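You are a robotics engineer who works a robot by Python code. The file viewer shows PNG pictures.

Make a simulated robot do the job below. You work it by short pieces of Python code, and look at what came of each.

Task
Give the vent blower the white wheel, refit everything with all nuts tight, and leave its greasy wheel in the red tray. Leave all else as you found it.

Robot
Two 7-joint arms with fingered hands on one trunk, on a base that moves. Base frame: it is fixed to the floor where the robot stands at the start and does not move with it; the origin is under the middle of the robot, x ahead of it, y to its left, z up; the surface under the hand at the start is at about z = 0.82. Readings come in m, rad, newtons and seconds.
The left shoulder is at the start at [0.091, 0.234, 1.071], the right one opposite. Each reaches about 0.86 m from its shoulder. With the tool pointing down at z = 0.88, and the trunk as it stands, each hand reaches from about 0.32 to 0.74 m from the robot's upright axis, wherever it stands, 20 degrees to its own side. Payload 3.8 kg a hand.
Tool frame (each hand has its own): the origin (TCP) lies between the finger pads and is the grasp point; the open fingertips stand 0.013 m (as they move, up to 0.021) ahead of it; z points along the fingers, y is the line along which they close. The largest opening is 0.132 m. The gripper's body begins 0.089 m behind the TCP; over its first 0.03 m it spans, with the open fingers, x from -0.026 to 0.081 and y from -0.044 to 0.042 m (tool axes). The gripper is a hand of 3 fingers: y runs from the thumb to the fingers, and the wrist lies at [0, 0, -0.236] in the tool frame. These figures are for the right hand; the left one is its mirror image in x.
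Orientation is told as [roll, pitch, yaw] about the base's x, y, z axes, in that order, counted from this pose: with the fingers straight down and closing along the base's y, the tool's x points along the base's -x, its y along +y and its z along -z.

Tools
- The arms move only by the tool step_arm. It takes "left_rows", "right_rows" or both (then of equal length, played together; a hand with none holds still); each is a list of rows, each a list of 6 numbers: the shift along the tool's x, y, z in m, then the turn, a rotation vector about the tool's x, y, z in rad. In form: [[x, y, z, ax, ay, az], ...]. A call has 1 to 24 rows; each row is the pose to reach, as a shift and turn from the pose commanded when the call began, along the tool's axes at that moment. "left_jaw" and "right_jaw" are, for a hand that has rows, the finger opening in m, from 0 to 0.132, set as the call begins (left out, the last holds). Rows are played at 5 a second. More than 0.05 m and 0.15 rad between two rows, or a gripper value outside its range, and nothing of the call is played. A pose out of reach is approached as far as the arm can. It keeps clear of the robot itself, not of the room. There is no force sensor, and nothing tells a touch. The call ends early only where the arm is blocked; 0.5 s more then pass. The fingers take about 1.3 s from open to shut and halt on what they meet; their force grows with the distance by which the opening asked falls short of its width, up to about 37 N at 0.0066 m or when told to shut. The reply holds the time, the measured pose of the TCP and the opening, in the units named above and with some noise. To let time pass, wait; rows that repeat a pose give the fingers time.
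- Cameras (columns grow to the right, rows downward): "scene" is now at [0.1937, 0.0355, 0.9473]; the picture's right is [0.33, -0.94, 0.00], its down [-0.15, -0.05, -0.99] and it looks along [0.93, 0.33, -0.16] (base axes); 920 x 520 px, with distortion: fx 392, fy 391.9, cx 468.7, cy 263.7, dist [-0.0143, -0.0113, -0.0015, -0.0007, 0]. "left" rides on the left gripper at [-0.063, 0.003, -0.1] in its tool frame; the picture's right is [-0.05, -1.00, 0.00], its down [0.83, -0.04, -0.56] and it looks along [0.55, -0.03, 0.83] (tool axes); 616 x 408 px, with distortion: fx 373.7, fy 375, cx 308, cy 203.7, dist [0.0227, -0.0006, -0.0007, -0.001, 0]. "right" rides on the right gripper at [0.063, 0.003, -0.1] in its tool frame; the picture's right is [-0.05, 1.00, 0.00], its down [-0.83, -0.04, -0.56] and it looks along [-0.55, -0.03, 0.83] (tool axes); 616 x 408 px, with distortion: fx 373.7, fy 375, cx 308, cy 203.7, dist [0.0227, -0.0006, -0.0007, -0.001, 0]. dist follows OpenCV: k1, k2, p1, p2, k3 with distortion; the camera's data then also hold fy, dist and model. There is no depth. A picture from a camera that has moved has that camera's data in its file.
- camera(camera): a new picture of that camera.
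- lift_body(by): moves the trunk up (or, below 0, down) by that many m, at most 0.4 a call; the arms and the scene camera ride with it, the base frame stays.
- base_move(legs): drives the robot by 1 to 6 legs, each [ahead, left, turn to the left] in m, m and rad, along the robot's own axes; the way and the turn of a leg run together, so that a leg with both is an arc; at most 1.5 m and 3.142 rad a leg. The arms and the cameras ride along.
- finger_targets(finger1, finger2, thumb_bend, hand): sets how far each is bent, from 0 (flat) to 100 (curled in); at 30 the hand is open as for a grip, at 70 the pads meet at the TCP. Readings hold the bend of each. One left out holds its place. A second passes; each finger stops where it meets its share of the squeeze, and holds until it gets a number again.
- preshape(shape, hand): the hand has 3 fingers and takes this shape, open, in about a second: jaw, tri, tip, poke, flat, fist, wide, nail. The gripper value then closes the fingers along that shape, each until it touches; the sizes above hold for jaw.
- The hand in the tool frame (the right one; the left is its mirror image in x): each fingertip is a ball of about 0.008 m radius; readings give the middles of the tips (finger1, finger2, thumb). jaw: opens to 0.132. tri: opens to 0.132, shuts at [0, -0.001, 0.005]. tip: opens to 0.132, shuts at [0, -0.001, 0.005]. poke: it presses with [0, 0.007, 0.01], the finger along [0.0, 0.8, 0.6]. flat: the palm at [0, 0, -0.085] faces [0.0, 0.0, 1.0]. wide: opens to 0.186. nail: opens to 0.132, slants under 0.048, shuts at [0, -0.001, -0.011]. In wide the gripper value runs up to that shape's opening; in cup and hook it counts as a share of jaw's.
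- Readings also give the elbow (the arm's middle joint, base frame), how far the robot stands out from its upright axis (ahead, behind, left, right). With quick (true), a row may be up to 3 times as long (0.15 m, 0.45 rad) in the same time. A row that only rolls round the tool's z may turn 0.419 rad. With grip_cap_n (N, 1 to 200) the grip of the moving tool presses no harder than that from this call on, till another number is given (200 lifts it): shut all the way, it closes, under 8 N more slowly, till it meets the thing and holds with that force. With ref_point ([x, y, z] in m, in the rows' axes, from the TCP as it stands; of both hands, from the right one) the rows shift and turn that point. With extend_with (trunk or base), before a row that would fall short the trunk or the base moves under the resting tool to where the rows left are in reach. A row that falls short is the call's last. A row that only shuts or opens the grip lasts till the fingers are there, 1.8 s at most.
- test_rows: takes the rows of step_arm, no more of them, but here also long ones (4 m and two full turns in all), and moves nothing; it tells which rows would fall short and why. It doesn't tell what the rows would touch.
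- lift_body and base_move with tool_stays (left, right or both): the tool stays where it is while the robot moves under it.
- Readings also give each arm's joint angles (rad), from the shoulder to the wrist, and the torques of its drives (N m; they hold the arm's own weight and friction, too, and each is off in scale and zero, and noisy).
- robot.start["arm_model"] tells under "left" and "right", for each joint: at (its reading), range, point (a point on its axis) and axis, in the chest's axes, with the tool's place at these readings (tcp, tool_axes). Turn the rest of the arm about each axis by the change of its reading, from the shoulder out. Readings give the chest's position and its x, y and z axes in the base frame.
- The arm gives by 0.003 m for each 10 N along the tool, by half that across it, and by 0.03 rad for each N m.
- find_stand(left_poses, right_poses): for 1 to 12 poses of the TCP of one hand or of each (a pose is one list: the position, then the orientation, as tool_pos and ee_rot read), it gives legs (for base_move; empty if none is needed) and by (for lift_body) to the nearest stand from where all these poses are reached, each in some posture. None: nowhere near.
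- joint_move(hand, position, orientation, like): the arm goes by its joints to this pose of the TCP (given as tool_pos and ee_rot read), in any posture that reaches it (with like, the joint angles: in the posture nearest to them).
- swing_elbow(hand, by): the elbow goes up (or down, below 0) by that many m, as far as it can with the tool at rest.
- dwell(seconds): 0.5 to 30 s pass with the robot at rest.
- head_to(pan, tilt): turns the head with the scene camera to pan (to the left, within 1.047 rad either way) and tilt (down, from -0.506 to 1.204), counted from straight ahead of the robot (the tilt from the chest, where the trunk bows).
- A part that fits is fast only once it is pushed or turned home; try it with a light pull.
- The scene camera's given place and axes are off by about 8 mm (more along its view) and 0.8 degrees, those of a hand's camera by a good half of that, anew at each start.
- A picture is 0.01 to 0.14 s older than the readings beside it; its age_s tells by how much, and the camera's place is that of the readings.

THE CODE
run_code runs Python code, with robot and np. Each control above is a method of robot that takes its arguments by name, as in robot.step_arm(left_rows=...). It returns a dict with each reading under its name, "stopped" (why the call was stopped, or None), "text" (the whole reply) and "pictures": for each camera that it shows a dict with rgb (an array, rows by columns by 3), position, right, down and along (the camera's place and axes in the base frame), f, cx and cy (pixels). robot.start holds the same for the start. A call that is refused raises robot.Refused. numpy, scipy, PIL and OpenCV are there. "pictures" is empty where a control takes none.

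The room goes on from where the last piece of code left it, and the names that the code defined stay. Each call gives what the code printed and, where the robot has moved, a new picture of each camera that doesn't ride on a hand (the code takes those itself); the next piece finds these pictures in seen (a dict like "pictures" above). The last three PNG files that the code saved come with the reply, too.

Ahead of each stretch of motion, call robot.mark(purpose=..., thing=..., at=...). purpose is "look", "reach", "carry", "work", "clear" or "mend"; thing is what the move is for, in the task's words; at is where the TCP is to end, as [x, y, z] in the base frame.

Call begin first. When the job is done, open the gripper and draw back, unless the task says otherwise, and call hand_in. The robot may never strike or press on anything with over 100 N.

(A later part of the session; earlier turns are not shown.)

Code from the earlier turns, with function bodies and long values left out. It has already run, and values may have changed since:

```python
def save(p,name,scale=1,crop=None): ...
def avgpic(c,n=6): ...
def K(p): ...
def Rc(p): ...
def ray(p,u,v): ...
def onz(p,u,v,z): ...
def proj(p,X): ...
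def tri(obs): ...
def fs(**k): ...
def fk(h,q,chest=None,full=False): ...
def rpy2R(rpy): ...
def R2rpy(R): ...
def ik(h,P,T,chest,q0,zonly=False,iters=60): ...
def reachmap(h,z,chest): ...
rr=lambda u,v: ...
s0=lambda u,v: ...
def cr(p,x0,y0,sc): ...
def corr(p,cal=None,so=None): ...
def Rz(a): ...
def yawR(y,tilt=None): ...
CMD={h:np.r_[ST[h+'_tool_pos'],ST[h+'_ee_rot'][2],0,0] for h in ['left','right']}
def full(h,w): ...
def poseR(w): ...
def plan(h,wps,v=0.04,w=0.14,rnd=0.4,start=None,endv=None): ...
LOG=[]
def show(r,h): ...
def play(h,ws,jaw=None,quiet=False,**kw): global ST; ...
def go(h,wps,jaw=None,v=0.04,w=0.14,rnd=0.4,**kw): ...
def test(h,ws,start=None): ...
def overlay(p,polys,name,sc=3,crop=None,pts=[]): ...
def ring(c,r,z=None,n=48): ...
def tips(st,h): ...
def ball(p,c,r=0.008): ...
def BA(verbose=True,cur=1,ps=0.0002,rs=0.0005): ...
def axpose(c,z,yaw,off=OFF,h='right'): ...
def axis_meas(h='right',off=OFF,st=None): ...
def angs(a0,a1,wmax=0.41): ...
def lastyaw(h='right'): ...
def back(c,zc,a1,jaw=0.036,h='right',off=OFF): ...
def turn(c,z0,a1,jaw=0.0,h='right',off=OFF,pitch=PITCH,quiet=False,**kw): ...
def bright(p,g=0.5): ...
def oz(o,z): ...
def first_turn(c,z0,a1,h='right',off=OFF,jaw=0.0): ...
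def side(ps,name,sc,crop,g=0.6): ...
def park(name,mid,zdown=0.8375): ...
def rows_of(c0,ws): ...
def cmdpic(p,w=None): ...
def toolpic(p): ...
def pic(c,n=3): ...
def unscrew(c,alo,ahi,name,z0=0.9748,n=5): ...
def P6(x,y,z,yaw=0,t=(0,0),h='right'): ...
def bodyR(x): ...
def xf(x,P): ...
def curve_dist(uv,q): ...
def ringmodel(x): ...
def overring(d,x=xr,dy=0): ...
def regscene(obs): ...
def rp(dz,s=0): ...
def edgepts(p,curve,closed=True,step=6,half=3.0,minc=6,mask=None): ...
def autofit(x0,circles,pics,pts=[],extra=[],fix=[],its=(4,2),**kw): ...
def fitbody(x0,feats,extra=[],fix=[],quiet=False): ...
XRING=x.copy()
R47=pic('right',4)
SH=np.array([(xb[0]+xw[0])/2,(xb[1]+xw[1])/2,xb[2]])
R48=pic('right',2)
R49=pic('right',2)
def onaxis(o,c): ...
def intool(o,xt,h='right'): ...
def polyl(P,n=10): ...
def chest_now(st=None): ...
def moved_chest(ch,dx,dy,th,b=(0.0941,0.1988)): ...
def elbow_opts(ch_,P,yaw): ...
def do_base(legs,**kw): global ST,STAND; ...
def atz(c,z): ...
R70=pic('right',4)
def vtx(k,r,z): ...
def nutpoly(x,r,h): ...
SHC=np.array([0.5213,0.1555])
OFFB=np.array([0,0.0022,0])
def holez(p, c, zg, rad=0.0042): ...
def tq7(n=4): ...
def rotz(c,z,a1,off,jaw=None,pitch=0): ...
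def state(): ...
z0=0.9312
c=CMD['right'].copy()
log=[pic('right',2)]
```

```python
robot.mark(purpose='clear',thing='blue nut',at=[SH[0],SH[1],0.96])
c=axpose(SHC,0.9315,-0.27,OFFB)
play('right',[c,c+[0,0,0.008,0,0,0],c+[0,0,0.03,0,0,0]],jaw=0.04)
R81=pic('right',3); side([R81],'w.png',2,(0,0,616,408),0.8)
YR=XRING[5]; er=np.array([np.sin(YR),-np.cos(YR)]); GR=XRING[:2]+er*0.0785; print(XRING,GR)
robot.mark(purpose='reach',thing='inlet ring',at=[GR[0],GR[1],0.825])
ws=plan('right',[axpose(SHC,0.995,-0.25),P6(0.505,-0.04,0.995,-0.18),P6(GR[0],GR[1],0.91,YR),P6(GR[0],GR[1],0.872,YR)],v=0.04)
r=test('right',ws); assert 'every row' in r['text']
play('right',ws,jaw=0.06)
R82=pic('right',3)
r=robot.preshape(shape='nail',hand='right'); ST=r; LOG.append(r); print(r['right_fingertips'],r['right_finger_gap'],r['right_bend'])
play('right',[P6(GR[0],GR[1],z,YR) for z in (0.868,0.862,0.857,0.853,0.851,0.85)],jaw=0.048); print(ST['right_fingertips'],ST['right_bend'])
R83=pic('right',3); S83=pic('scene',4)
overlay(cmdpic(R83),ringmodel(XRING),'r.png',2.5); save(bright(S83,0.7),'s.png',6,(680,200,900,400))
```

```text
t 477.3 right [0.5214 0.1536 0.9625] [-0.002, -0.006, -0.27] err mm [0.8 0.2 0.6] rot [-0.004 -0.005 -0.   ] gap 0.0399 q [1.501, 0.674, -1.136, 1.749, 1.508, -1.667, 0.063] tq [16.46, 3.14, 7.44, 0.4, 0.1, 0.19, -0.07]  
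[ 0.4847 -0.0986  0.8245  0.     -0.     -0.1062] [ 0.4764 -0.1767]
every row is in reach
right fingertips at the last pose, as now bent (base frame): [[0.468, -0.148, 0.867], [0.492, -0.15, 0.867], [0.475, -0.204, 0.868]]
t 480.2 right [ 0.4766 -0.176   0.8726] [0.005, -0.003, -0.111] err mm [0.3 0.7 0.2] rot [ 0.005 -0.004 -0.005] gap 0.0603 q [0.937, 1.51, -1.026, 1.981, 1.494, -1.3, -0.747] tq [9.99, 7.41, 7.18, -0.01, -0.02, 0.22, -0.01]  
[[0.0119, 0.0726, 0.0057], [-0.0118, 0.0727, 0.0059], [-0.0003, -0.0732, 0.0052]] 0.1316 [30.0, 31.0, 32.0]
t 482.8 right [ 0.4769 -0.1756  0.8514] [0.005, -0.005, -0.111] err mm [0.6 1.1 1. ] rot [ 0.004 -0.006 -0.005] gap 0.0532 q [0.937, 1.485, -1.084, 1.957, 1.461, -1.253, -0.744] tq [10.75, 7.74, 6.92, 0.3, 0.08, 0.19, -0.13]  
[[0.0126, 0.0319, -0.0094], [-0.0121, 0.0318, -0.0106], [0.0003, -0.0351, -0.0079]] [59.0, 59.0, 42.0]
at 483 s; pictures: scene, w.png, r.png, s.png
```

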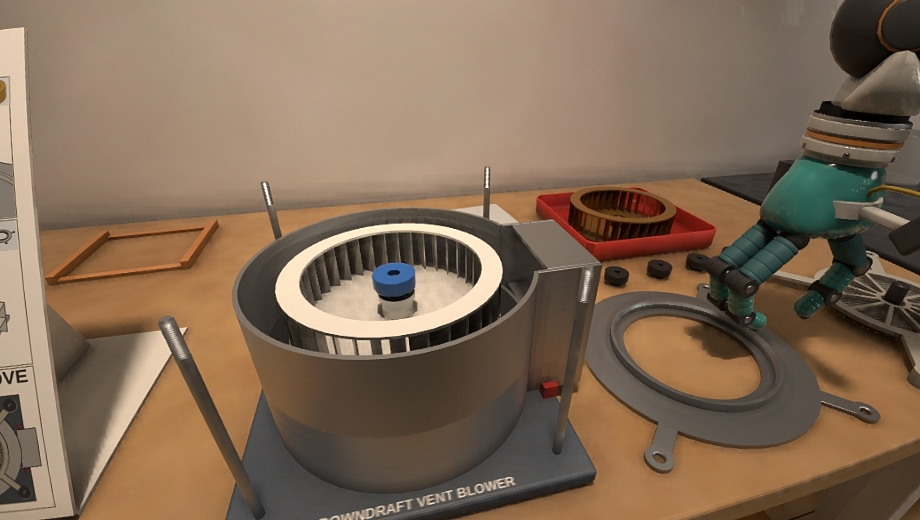

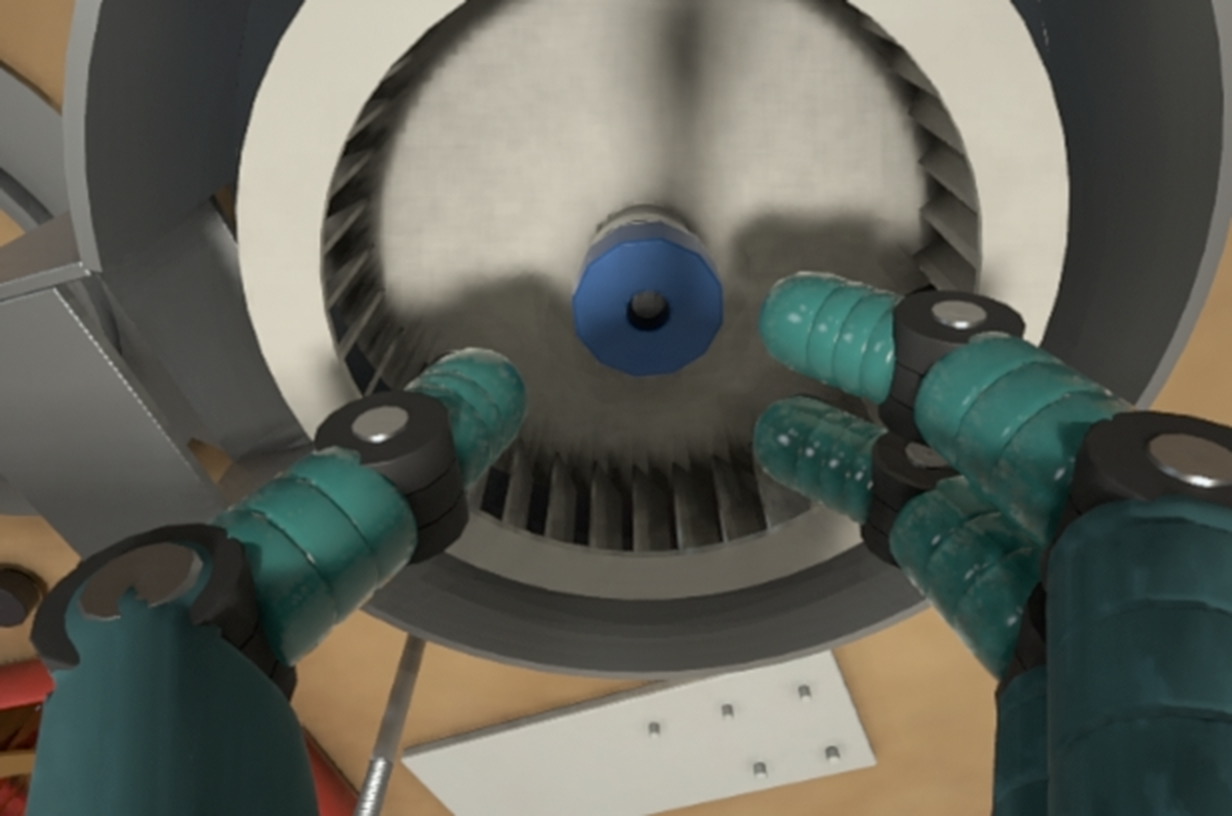

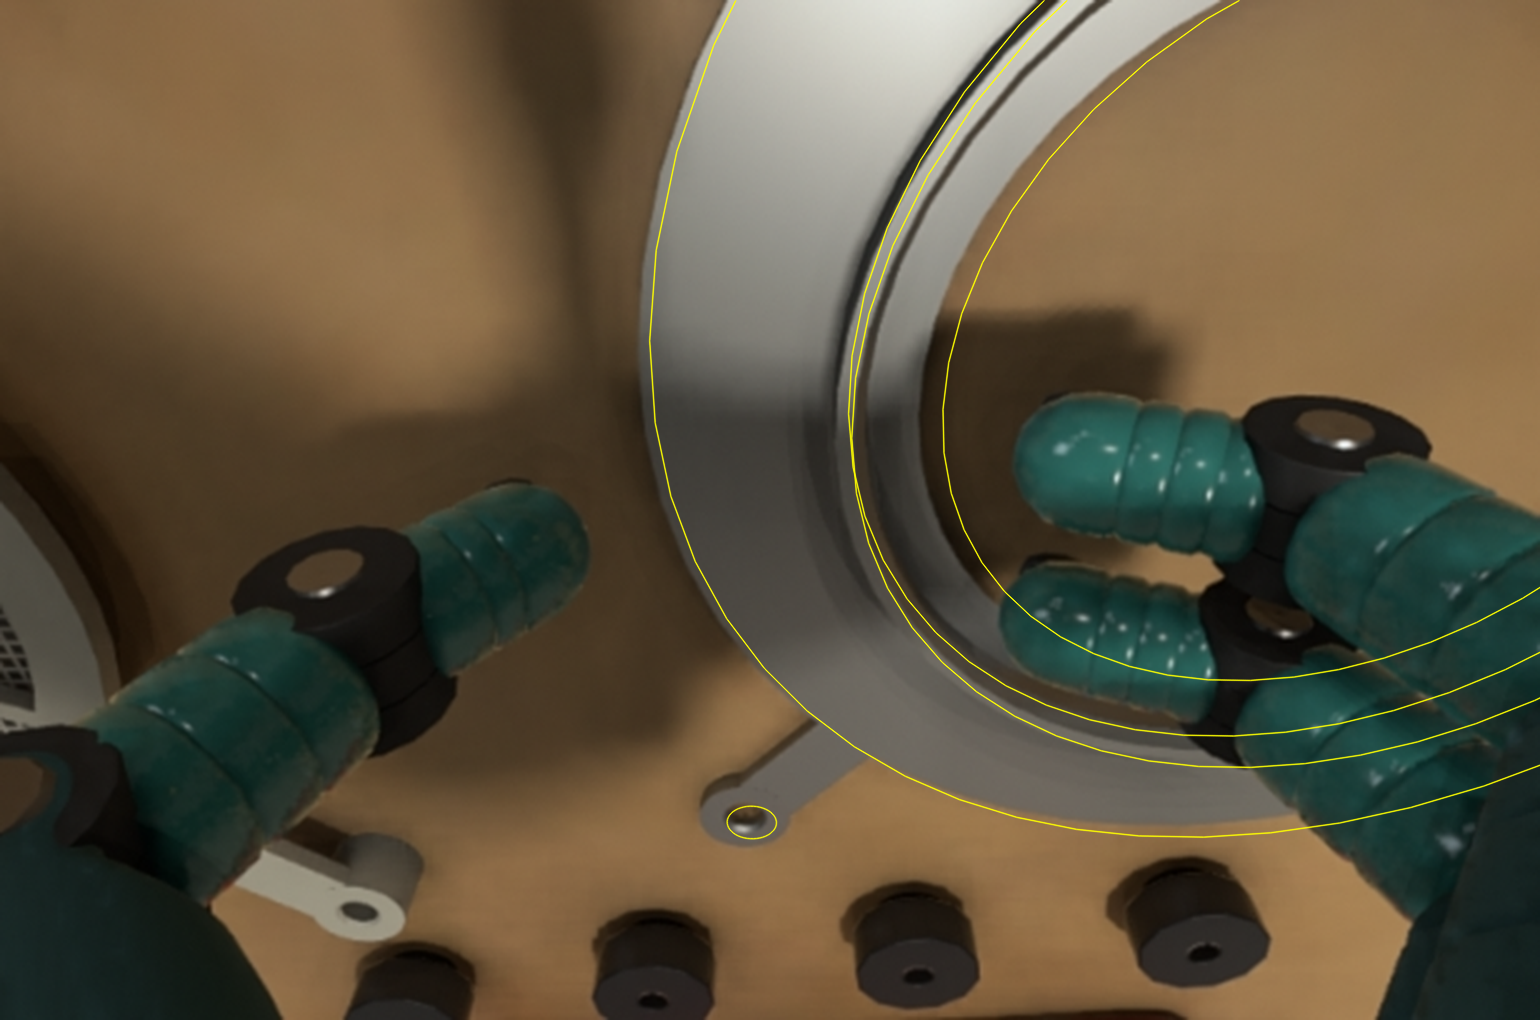

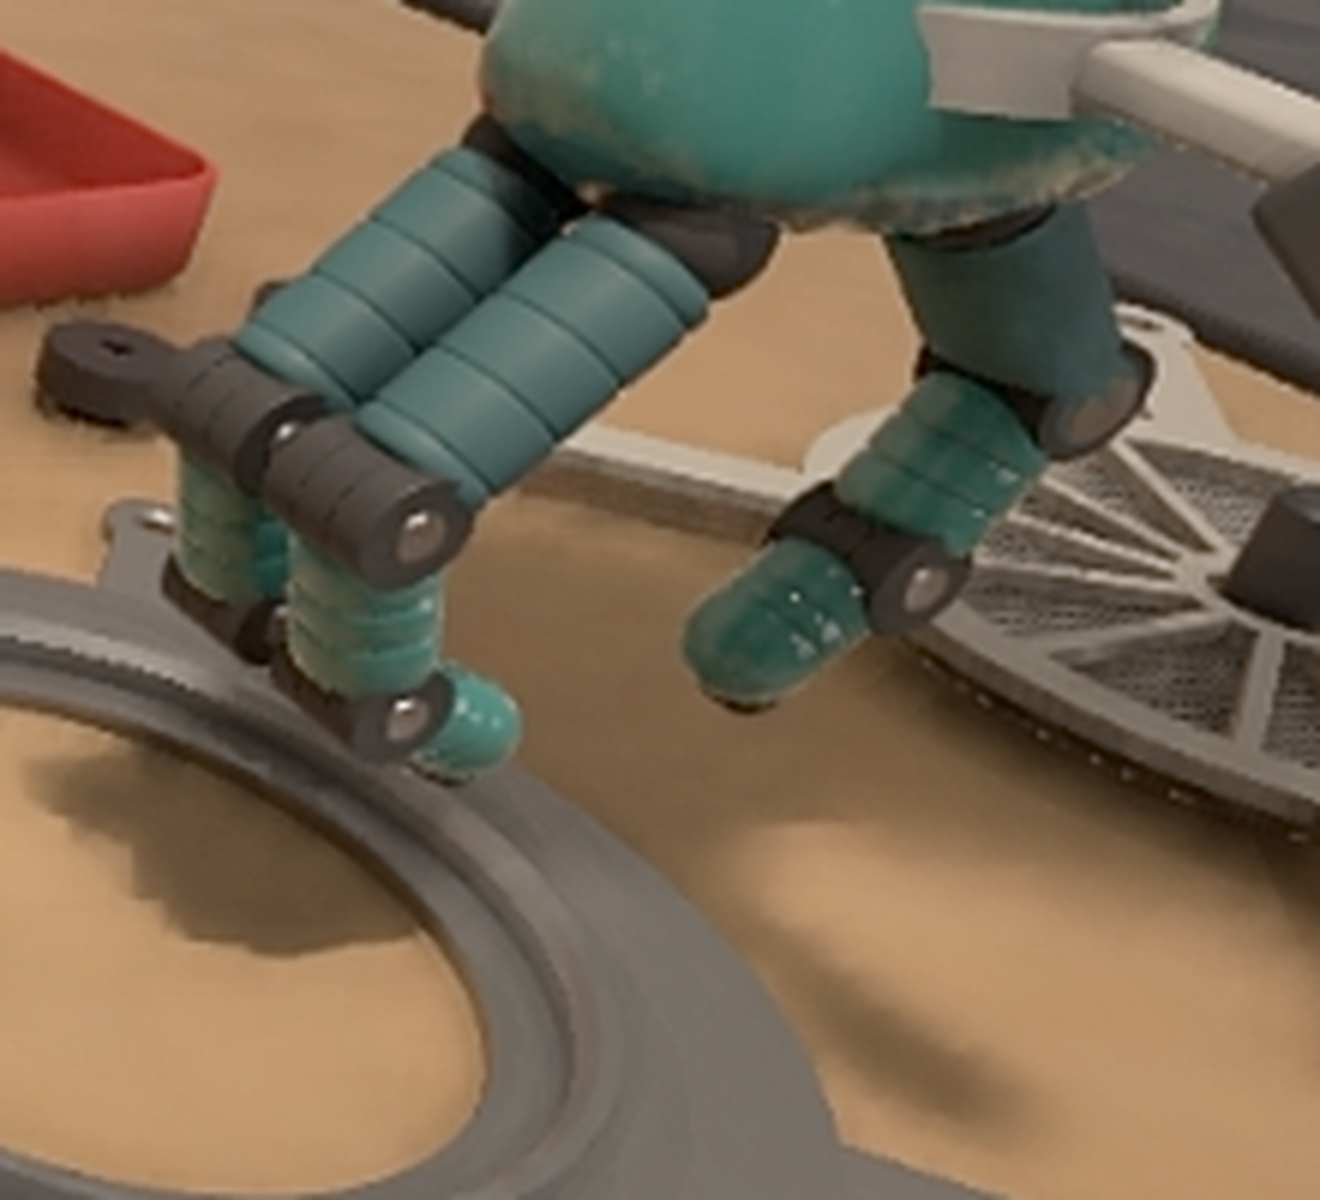

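```python
r=robot.dwell(seconds=0.5); ST=r; LOG.append(r); print(r['right_fingertips'],r['right_finger_gap'],r['right_bend'])
R84=pic('right',8); S84=pic('scene',8)
tp=np.array(r['right_fingertips'])
overlay(toolpic(bright(R84,0.5)),[],'r.png',7,(370,130,560,300),list(tp))
overlay(toolpic(bright(R84,0.5)),[],'w.png',8,(110,170,260,300),list(tp))
overlay(bright(S84,0.55),[],'s.png',11,(715,270,845,345),tips(r,'right'))
for r_ in LOG:
    if r_['right_shape']=='wide': print(r_['clock'],r_['right_tool_pos'],r_['right_finger_gap'],r_['right_fingertips'],r_['right_joint torques'])
```

```text
[[0.0123, 0.0311, -0.0107], [-0.0119, 0.0307, -0.0105], [-0.0001, -0.0336, -0.0095]] 0.0487 [60.0, 60.0, 42.0]
259.6 [0.5196, 0.1474, 1.0138] 0.1342 [[0.0124, 0.0734, 0.0057], [-0.0119, 0.0729, 0.0046], [-0.0005, -0.0722, 0.0035]] [15.83, 2.53, 7.1, -1.24, 0.05, 0.38, -0.09]
261.0 [0.5194, 0.1526, 0.991] 0.1517 [[0.0116, 0.085, -0.0001], [-0.0125, 0.0854, -0.001], [-0.0002, -0.0863, -0.0017]] [15.36, 3.44, 7.52, -1.18, 0.07, 0.33, -0.09]
262.2 [0.5205, 0.1536, 0.9722] 0.1517 [[0.0116, 0.085, -0.0001], [-0.0125, 0.0854, -0.001], [-0.0002, -0.0863, -0.0017]] [15.51, 3.91, 7.56, -1.02, 0.04, 0.44, -0.1]
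263.7 [0.5206, 0.1539, 0.9742] 0.1279 [[0.0117, 0.0749, 0.0035], [-0.012, 0.0749, 0.0038], [-0.0001, -0.0759, 0.0025]] [14.31, 2.67, 6.45, -0.71, 0.3, 0.31, -0.08]
265.0 [0.5193, 0.1576, 0.9797] 0.1222 [[0.0125, 0.0715, 0.0052], [-0.0116, 0.0707, 0.0046], [0.0001, -0.0653, 0.0056]] [14.83, 4.82, 6.53, -1.24, -0.1, -0.4, -0.07]
265.9 [0.521, 0.1551, 0.9785] 0.1519 [[0.0121, 0.0836, 0.0001], [-0.0119, 0.0825, -0.0002], [0.0, -0.0836, -0.0002]] [16.22, 2.52, 7.58, -1.62, 0.06, 0.35, -0.06]
267.0 [0.5207, 0.1538, 0.97] 0.1522 [[0.0118, 0.083, -0.0006], [-0.0119, 0.0825, -0.0002], [0.0, -0.0836, -0.0002]] [16.06, 3.81, 7.34, -0.75, 0.09, 0.27, -0.06]
268.2 [0.5215, 0.1569, 0.9599] 0.1522 [[0.0118, 0.083, -0.0006], [-0.0119, 0.0825, -0.0002], [0.0, -0.0836, -0.0002]] [16.75, 3.25, 7.48, -1.2, 0.02, 0.27, -0.06]
269.4 [0.5215, 0.1557, 0.9645] 0.1287 [[0.0122, 0.074, 0.0039], [-0.0117, 0.0755, 0.004], [-0.0001, -0.0766, 0.0033]] [13.65, 2.46, 6.36, -0.31, 0.19, 0.37, -0.08]
270.8 [0.5222, 0.1558, 0.9714] 0.128 [[0.0122, 0.074, 0.0039], [-0.0117, 0.0755, 0.004], [-0.0001, -0.0766, 0.0033]] [17.32, 4.1, 8.36, -1.29, 0.14, 0.17, -0.09]
273.1 [0.5222, 0.1567, 1.0122] 0.128 [[0.0122, 0.074, 0.0039], [-0.0117, 0.0755, 0.004], [-0.0001, -0.0766, 0.0033]] [17.49, 3.8, 8.61, -2.12, 0.19, 0.13, -0.11]
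277.8 [0.4799, -0.1504, 0.849] 0.124 [[0.0125, 0.0703, 0.0056], [-0.0114, 0.0702, 0.0062], [-0.0001, -0.0709, 0.0036]] [10.79, 5.08, 6.74, -0.06, 0.02, 0.32, -0.1]
278.7 [0.4799, -0.1501, 0.8371] 0.124 [[0.0125, 0.0703, 0.0056], [-0.0114, 0.0702, 0.0062], [-0.0001, -0.0709, 0.0036]] [11.56, 5.23, 6.88, 0.01, 0.07, 0.31, -0.03]
280.6 [0.4896, -0.0787, 1.0296] 0.124 [[0.0125, 0.0703, 0.0056], [-0.0114, 0.0702, 0.0062], [-0.0001, -0.0709, 0.0036]] [12.06, 3.01, 7.2, -1.81, 0.1, 0.29, -0.15]
at 483 s; pictures: scene, r.png, w.png, s.png
```

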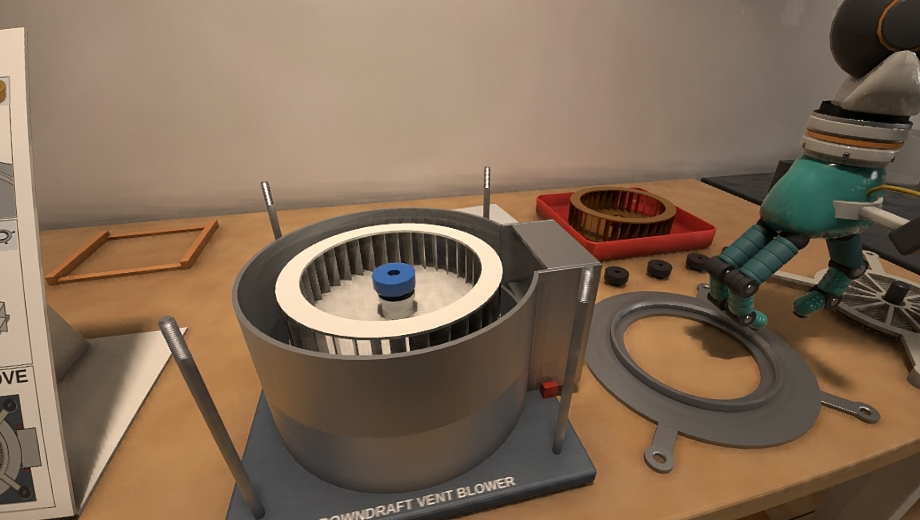

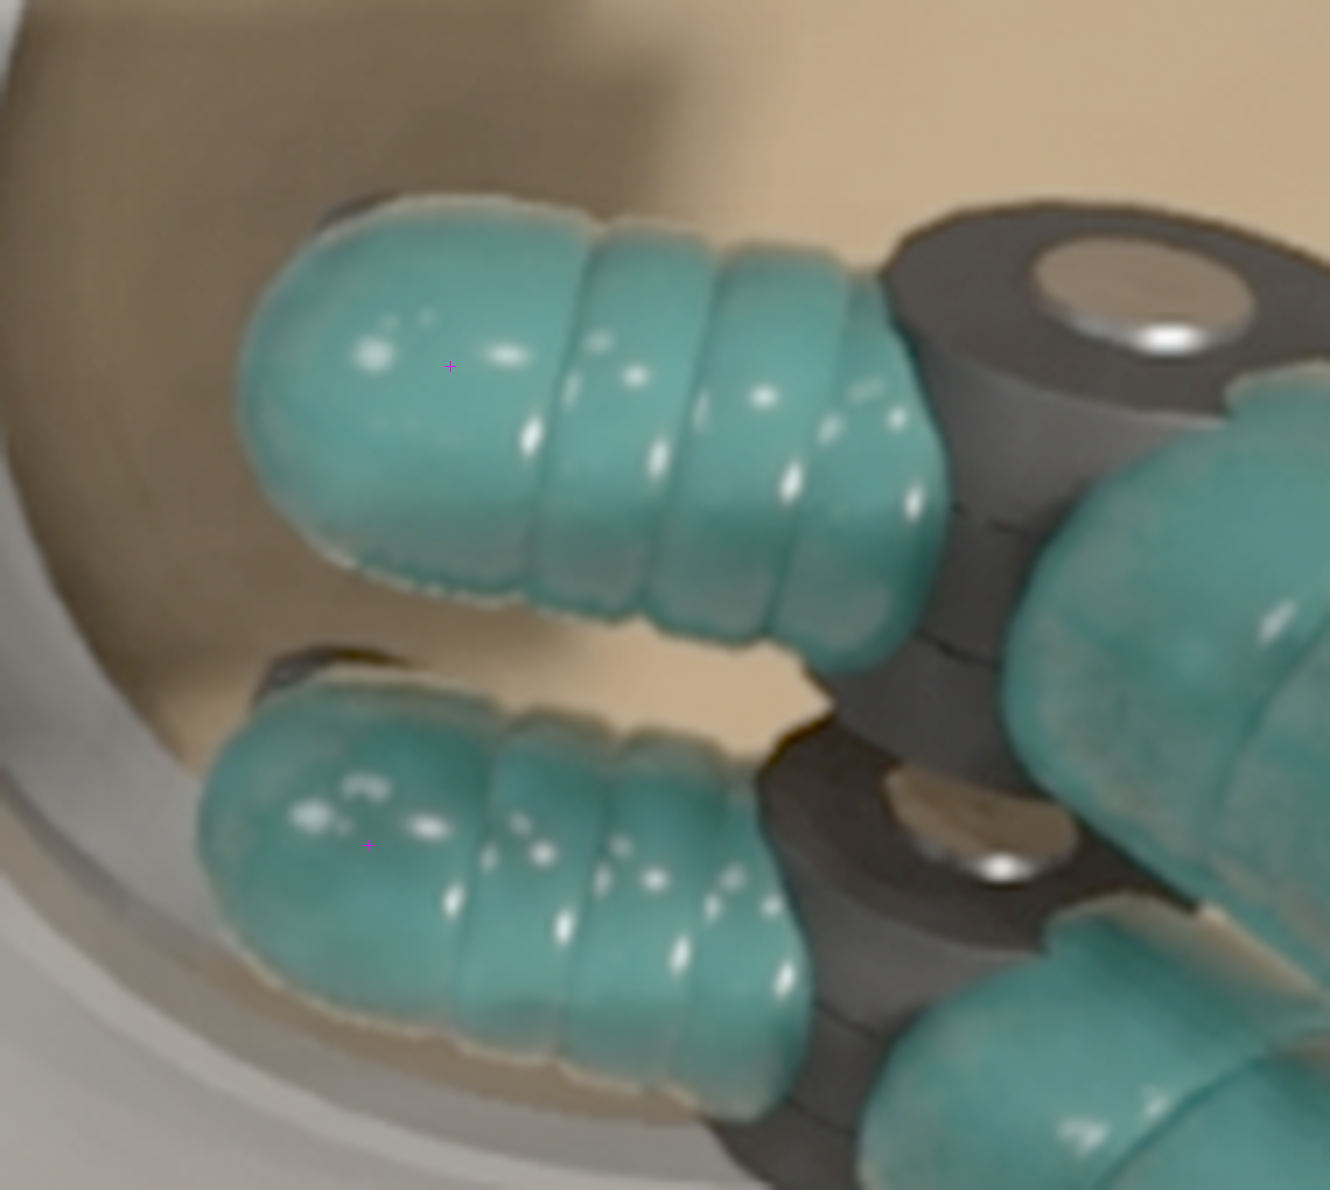

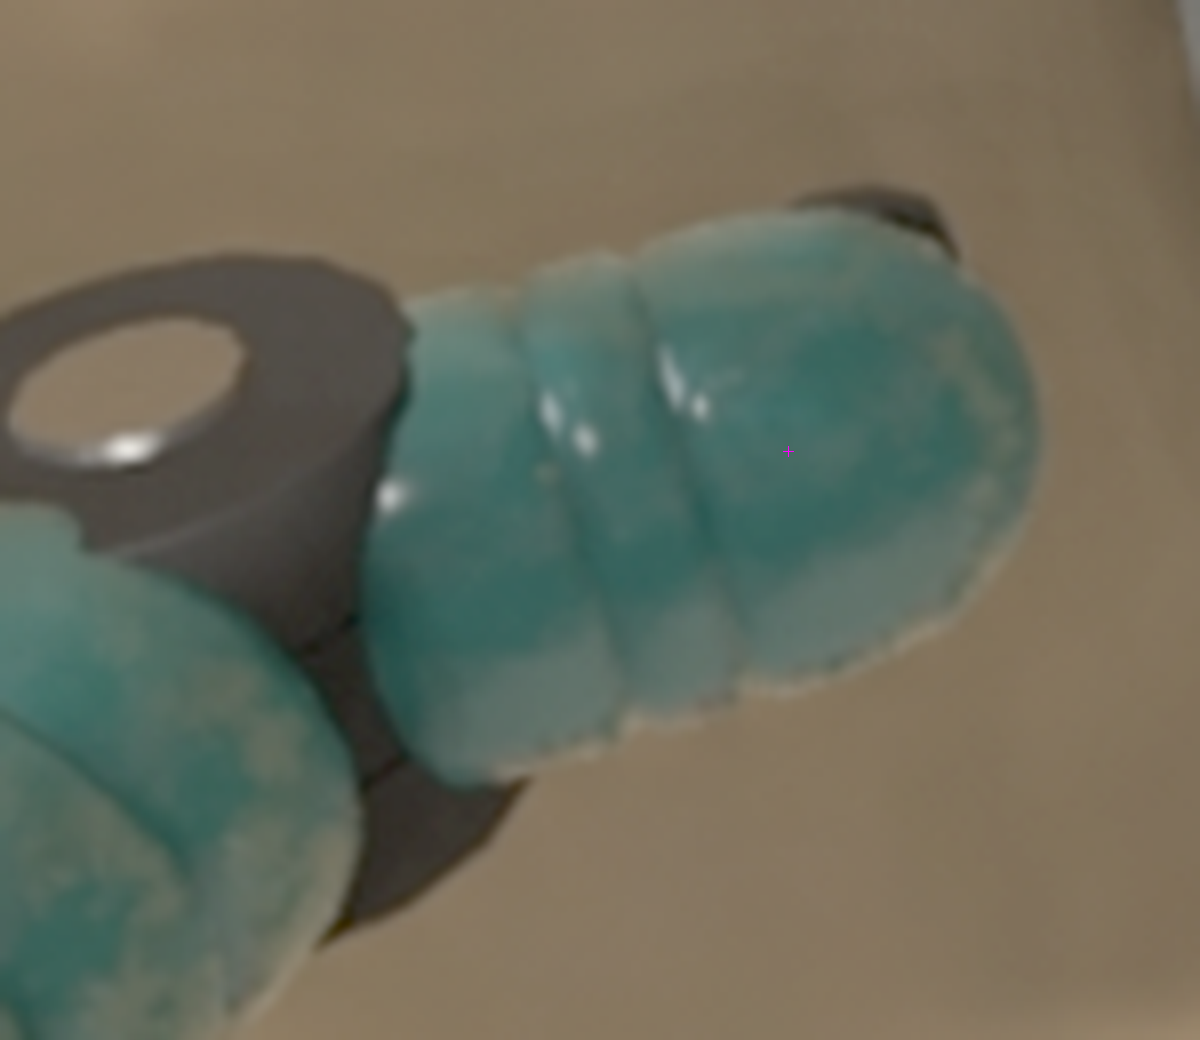

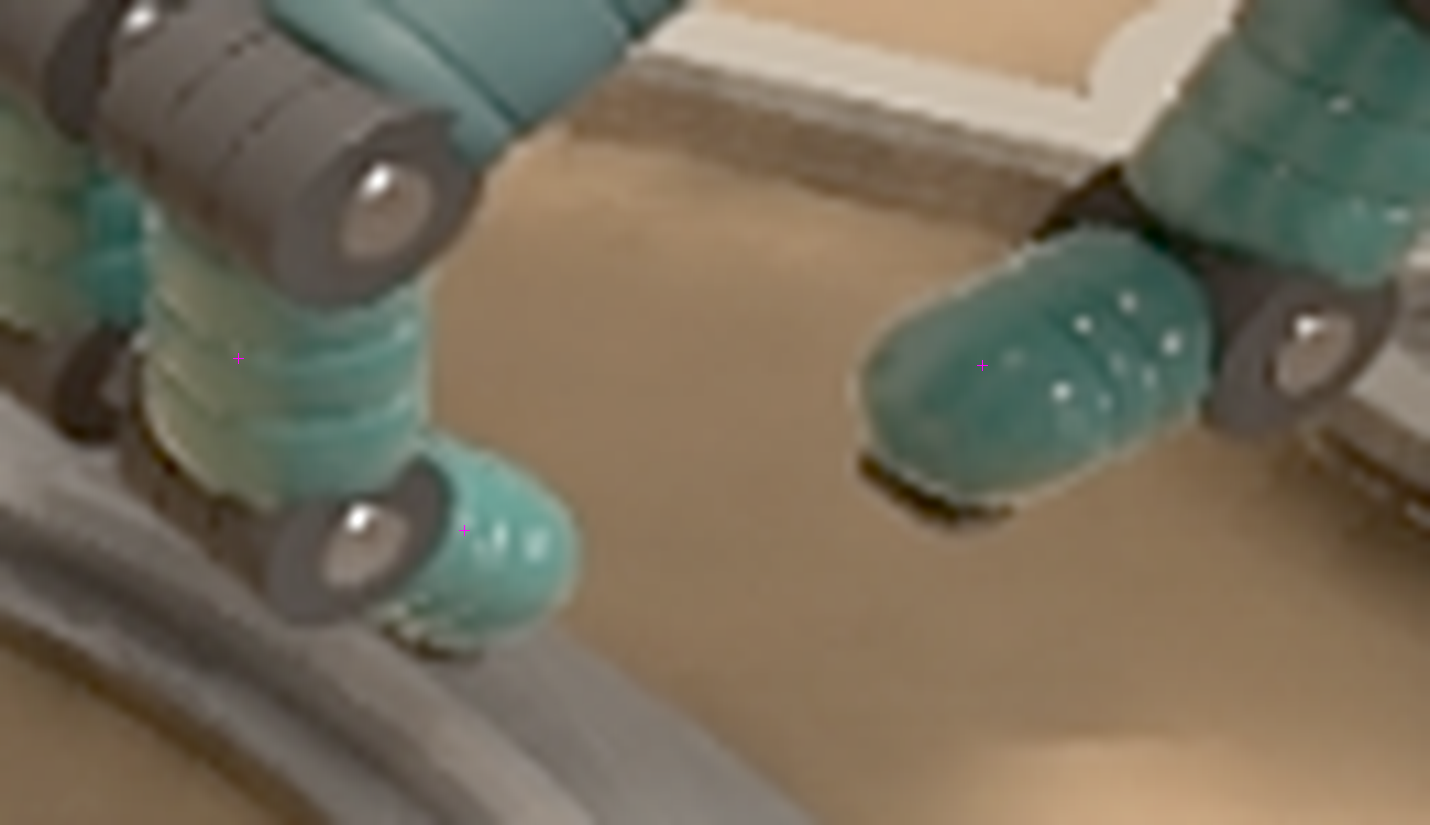

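```python
T=rpy2R(ST['right_ee_rot']); P0=np.array(ST['right_tool_pos']); tl=lambda X:T.T@(X-P0)
ow=cr(R84,110,170,8); os_=cr(S84,715,270,11); orr=cr(R84,370,130,7)
X,e=tri([(corr(R84),*ow(925,197)[1:]),(corr(S84),*os_(948,520)[1:])]); print('thumb nail corner',tl(X),e)
X,e=tri([(corr(R84),*ow(822,440)[1:]),(corr(S84),*os_(972,385)[1:])]); print('thumb ball',tl(X),e)
X,e=tri([(corr(R84),*orr(438,388)[1:]),(corr(S84),*os_(468,545)[1:])]); print('f1 ball',tl(X),e)
X,e=tri([(corr(R84),*orr(335,205)[1:]),(corr(S84),*os_(482,655)[1:])]); print('f1 nail corner',tl(X),e)
for xt in (0.003,0.004,0.005):
    print(xt,'thumb',intool(ow(925,197),xt),'f2',intool(orr(275,658),xt-0.012))
xr=autofit(XRING,[(0.1,0),(0.0576,0)],[cmdpic(R82)],fix=[2,3,4,5],its=(5,2))
xr2=autofit(XRING,[(0.1,0),(0.0576,0)],[cmdpic(R84)],fix=[2,3,4,5],its=(5,2))
xr3=autofit(XRING,[('ro',0),('ri',0)],[cmdpic(R70,R70['cmd']+[-0.0036,-0.0046,0,0,0,0]),cmdpic(R82),cmdpic(R84)],extra=[('ro',0.1),('ri',0.058)],fix=[3,4,5],its=(5,2))
save(bright(R82,0.8),'r.png',2.5)
```

```text
thumb nail corner [ 0.0037 -0.0315  0.0027] [0.0008402808344210397, 0.0008402808344210388]
thumb ball [-0.0009 -0.034  -0.0074] [0.0005542249572302829, 0.0005542249572304795]
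f1 ball [ 0.011   0.0295 -0.0091] [0.0009417471798706639, 0.0009417471798709537]
f1 nail corner [ 0.0144  0.0273 -0.0001] [0.0007498213871951578, 0.0007498213871952813]
0.003 thumb [ 0.003  -0.0312  0.0024] f2 [-0.009   0.027  -0.0009]
0.004 thumb [ 0.004  -0.0307  0.0007] f2 [-0.008   0.0266 -0.0022]
0.005 thumb [ 0.005  -0.0302 -0.001 ] f2 [-0.007   0.0262 -0.0035]
pose [ 0.485  -0.1005  0.8245  0.      0.     -0.1062] {} med 0.75 max 5.7
pose [ 0.4852 -0.1006  0.8245  0.      0.     -0.1062] {} med 0.61 max 2.6
69 pts
pose [ 0.4844 -0.1001  0.8245  0.      0.     -0.1062] {} med 0.81 max 5.5
pose [ 0.4844 -0.1001  0.8245  0.      0.     -0.1062] {} med 0.43 max 2.2
54 pts
pose [ 0.4858 -0.1011  0.8224 -0.      0.     -0.1062] {'ro': 0.0997, 'ri': 0.0578} med 0.32 max 8.8
pose [ 0.4862 -0.1012  0.8217 -0.      0.     -0.1062] {'ro': 0.0999, 'ri': 0.0578} med 0.36 max 2.4
313 pts
at 483 s; pictures: r.png
```

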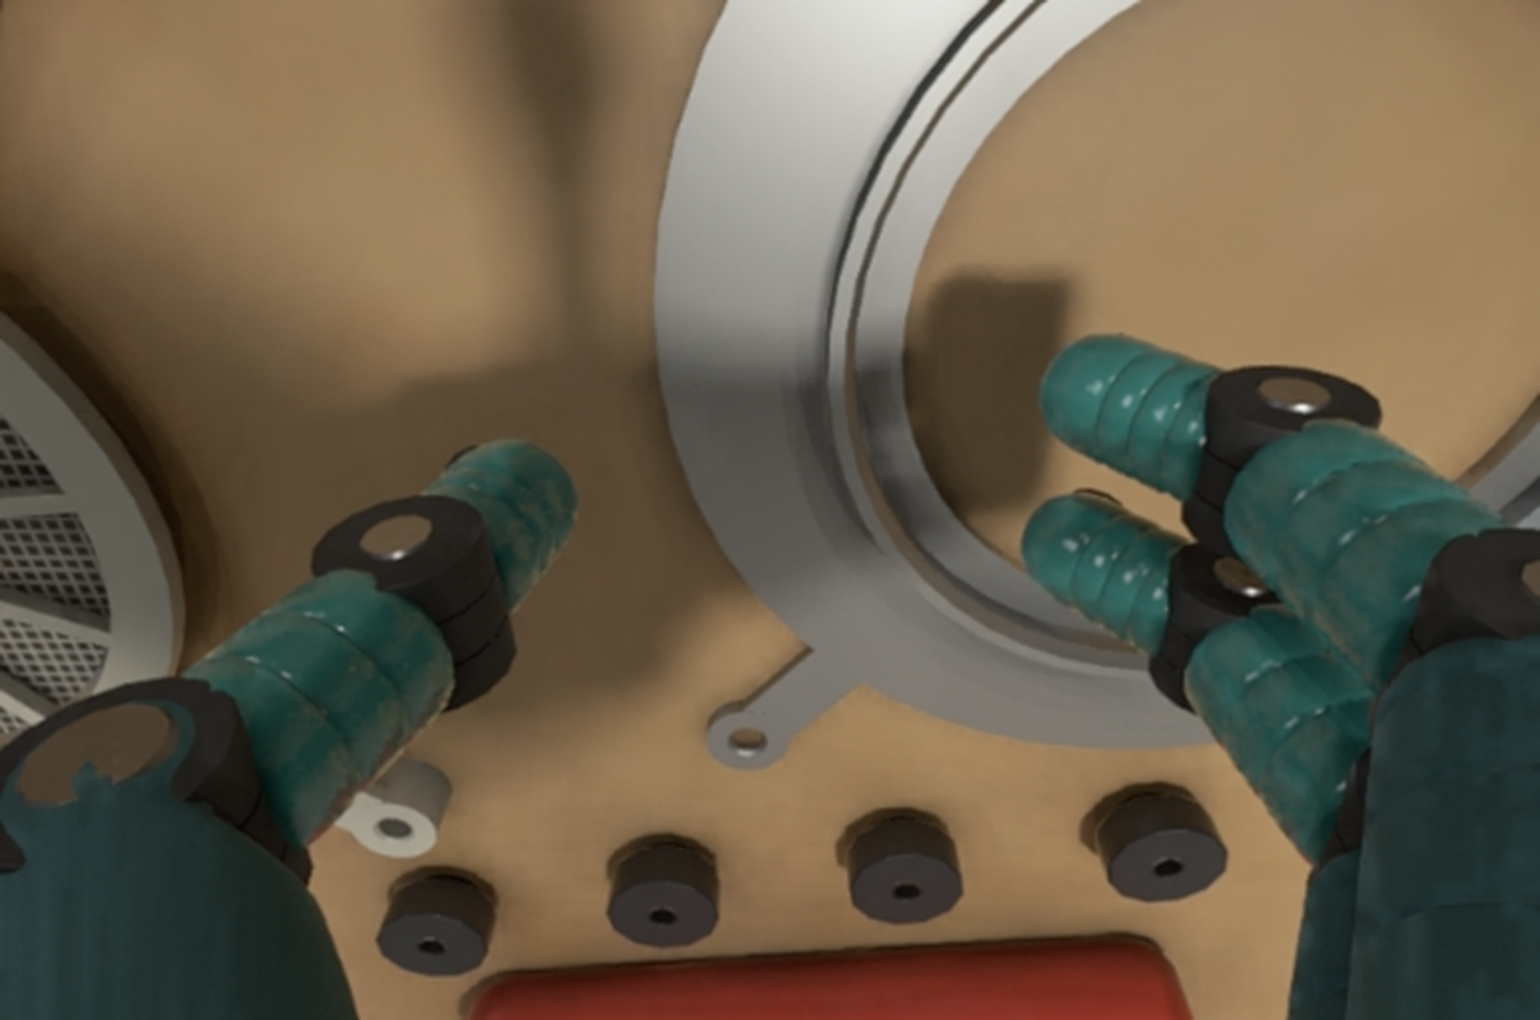

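```python
import linecache
ks=[k for k in linecache.cache if k.startswith('code')]
RC=np.array([0.4848,-0.1003]); GR=RC+er*0.0769
robot.mark(purpose='reach',thing='inlet ring',at=[GR[0],GR[1],0.82])
ws=plan('right',[P6(GR[0],GR[1],0.827,YR)],v=0.011)+[P6(GR[0],GR[1],z,YR) for z in (0.823,0.8205,0.8195)]
play('right',ws); print(ST['right_fingertips'],[t.round(4) for t in tips(ST,'right')])
R85=pic('right',3); S85=pic('scene',4)
save(bright(R85,0.55),'r.png',4.5,(150,130,490,310)); save(bright(S85,0.6),'s.png',9,(690,290,850,400))
```

```text
t 485.0 right [ 0.4781 -0.1752  0.8199] [0.005, -0.003, -0.111] err mm [1.6 1.6 0. ] rot [ 0.005 -0.004 -0.005] gap 0.0486 q [0.899, 1.435, -1.108, 1.918, 1.405, -1.21, -0.74] tq [10.65, 8.16, 7.41, 0.27, 0.02, 0.27, -0.09]  
[[0.0122, 0.0319, -0.011], [-0.0122, 0.0321, -0.0108], [0.0003, -0.0331, -0.0117]] [array([ 0.4695, -0.1422,  0.831 ]), array([ 0.4937, -0.1447,  0.8309]), array([ 0.4741, -0.2081,  0.8314])]
at 485 s; pictures: scene, r.png, s.png
```

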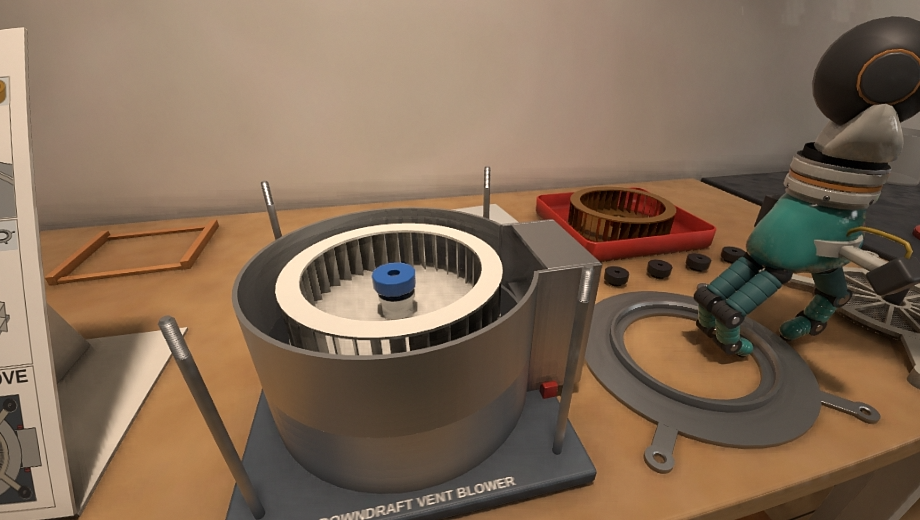

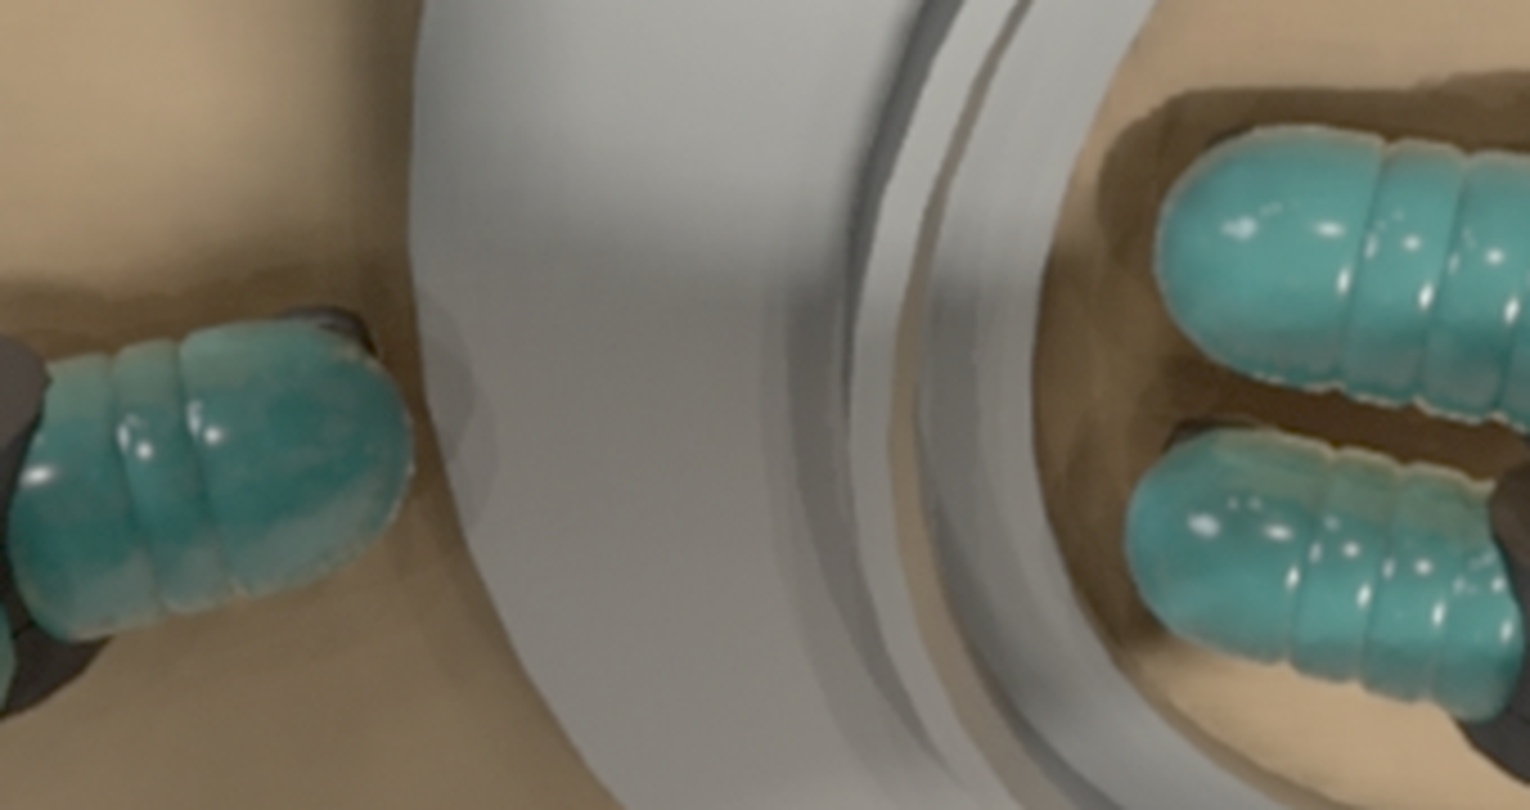

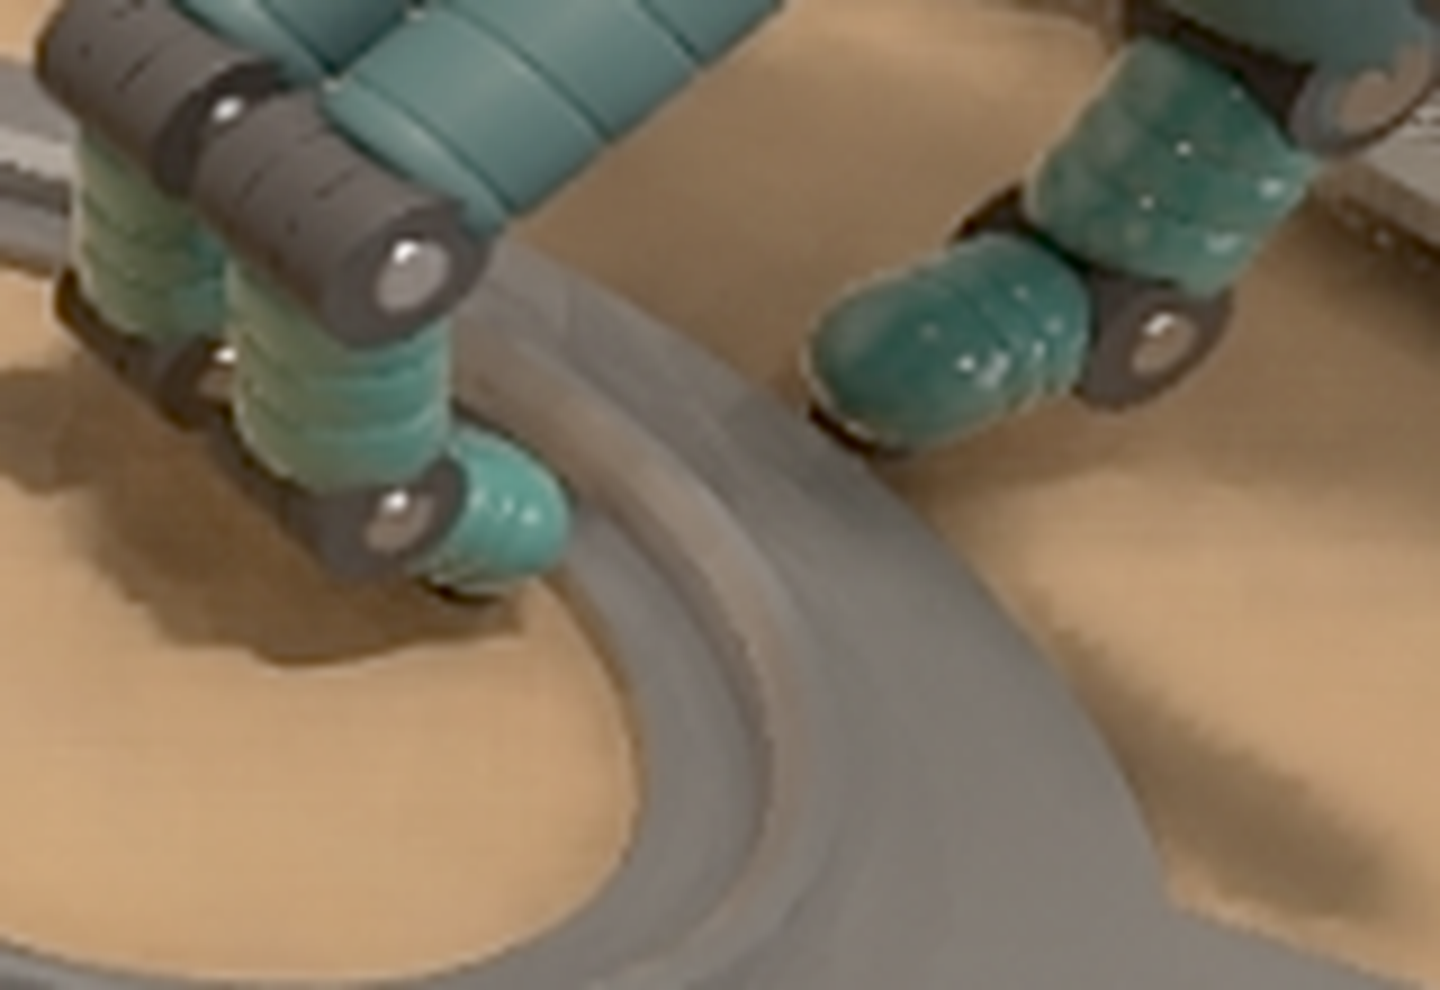

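```python
play('right',[P6(GR[0],GR[1],0.818,YR)]); print(ST['right_fingertips'],[t.round(4) for t in tips(ST,'right')])
c=CMD['right'].copy()
play('right',[c,c,c],jaw=0.02,grip_cap_n=20); print(ST['right_fingertips'],[t.round(4) for t in tips(ST,'right')])
R86=pic('right',3); S86=pic('scene',4)
save(bright(R86,0.55),'r.png',4.5,(150,130,490,310)); save(bright(S86,0.6),'s.png',9,(690,290,850,400))
```

```text
t 486.1 right [ 0.4777 -0.1752  0.8176] [0.005, -0.005, -0.111] err mm [ 1.2  1.6 -0.8] rot [ 0.004 -0.006 -0.005] gap 0.0486 q [0.895, 1.433, -1.11, 1.915, 1.4, -1.206, -0.74] tq [10.36, 8.07, 6.94, 0.27, 0.04, 0.27, -0.1]  
[[0.0122, 0.0319, -0.011], [-0.0122, 0.0321, -0.0108], [0.0003, -0.0331, -0.0117]] [array([ 0.469 , -0.1422,  0.8287]), array([ 0.4933, -0.1447,  0.8286]), array([ 0.4737, -0.2081,  0.8291])]
t 487.6 right [ 0.4778 -0.1766  0.8185] [0.001, -0.005, -0.107] err mm [1.3 0.2 0.1] rot [ 0.    -0.005 -0.001] gap 0.0369 q [0.895, 1.435, -1.108, 1.916, 1.401, -1.208, -0.747] tq [9.93, 7.3, 6.54, 0.37, 0.15, 0.45, -0.21]  
[[0.0119, 0.0273, -0.0112], [-0.011, 0.0261, -0.0102], [-0.0003, -0.0293, -0.0117]] [array([ 0.4688, -0.1482,  0.8297]), array([ 0.4915, -0.1518,  0.8288]), array([ 0.4749, -0.2058,  0.8302])]
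at 488 s; pictures: scene, r.png, s.png
```

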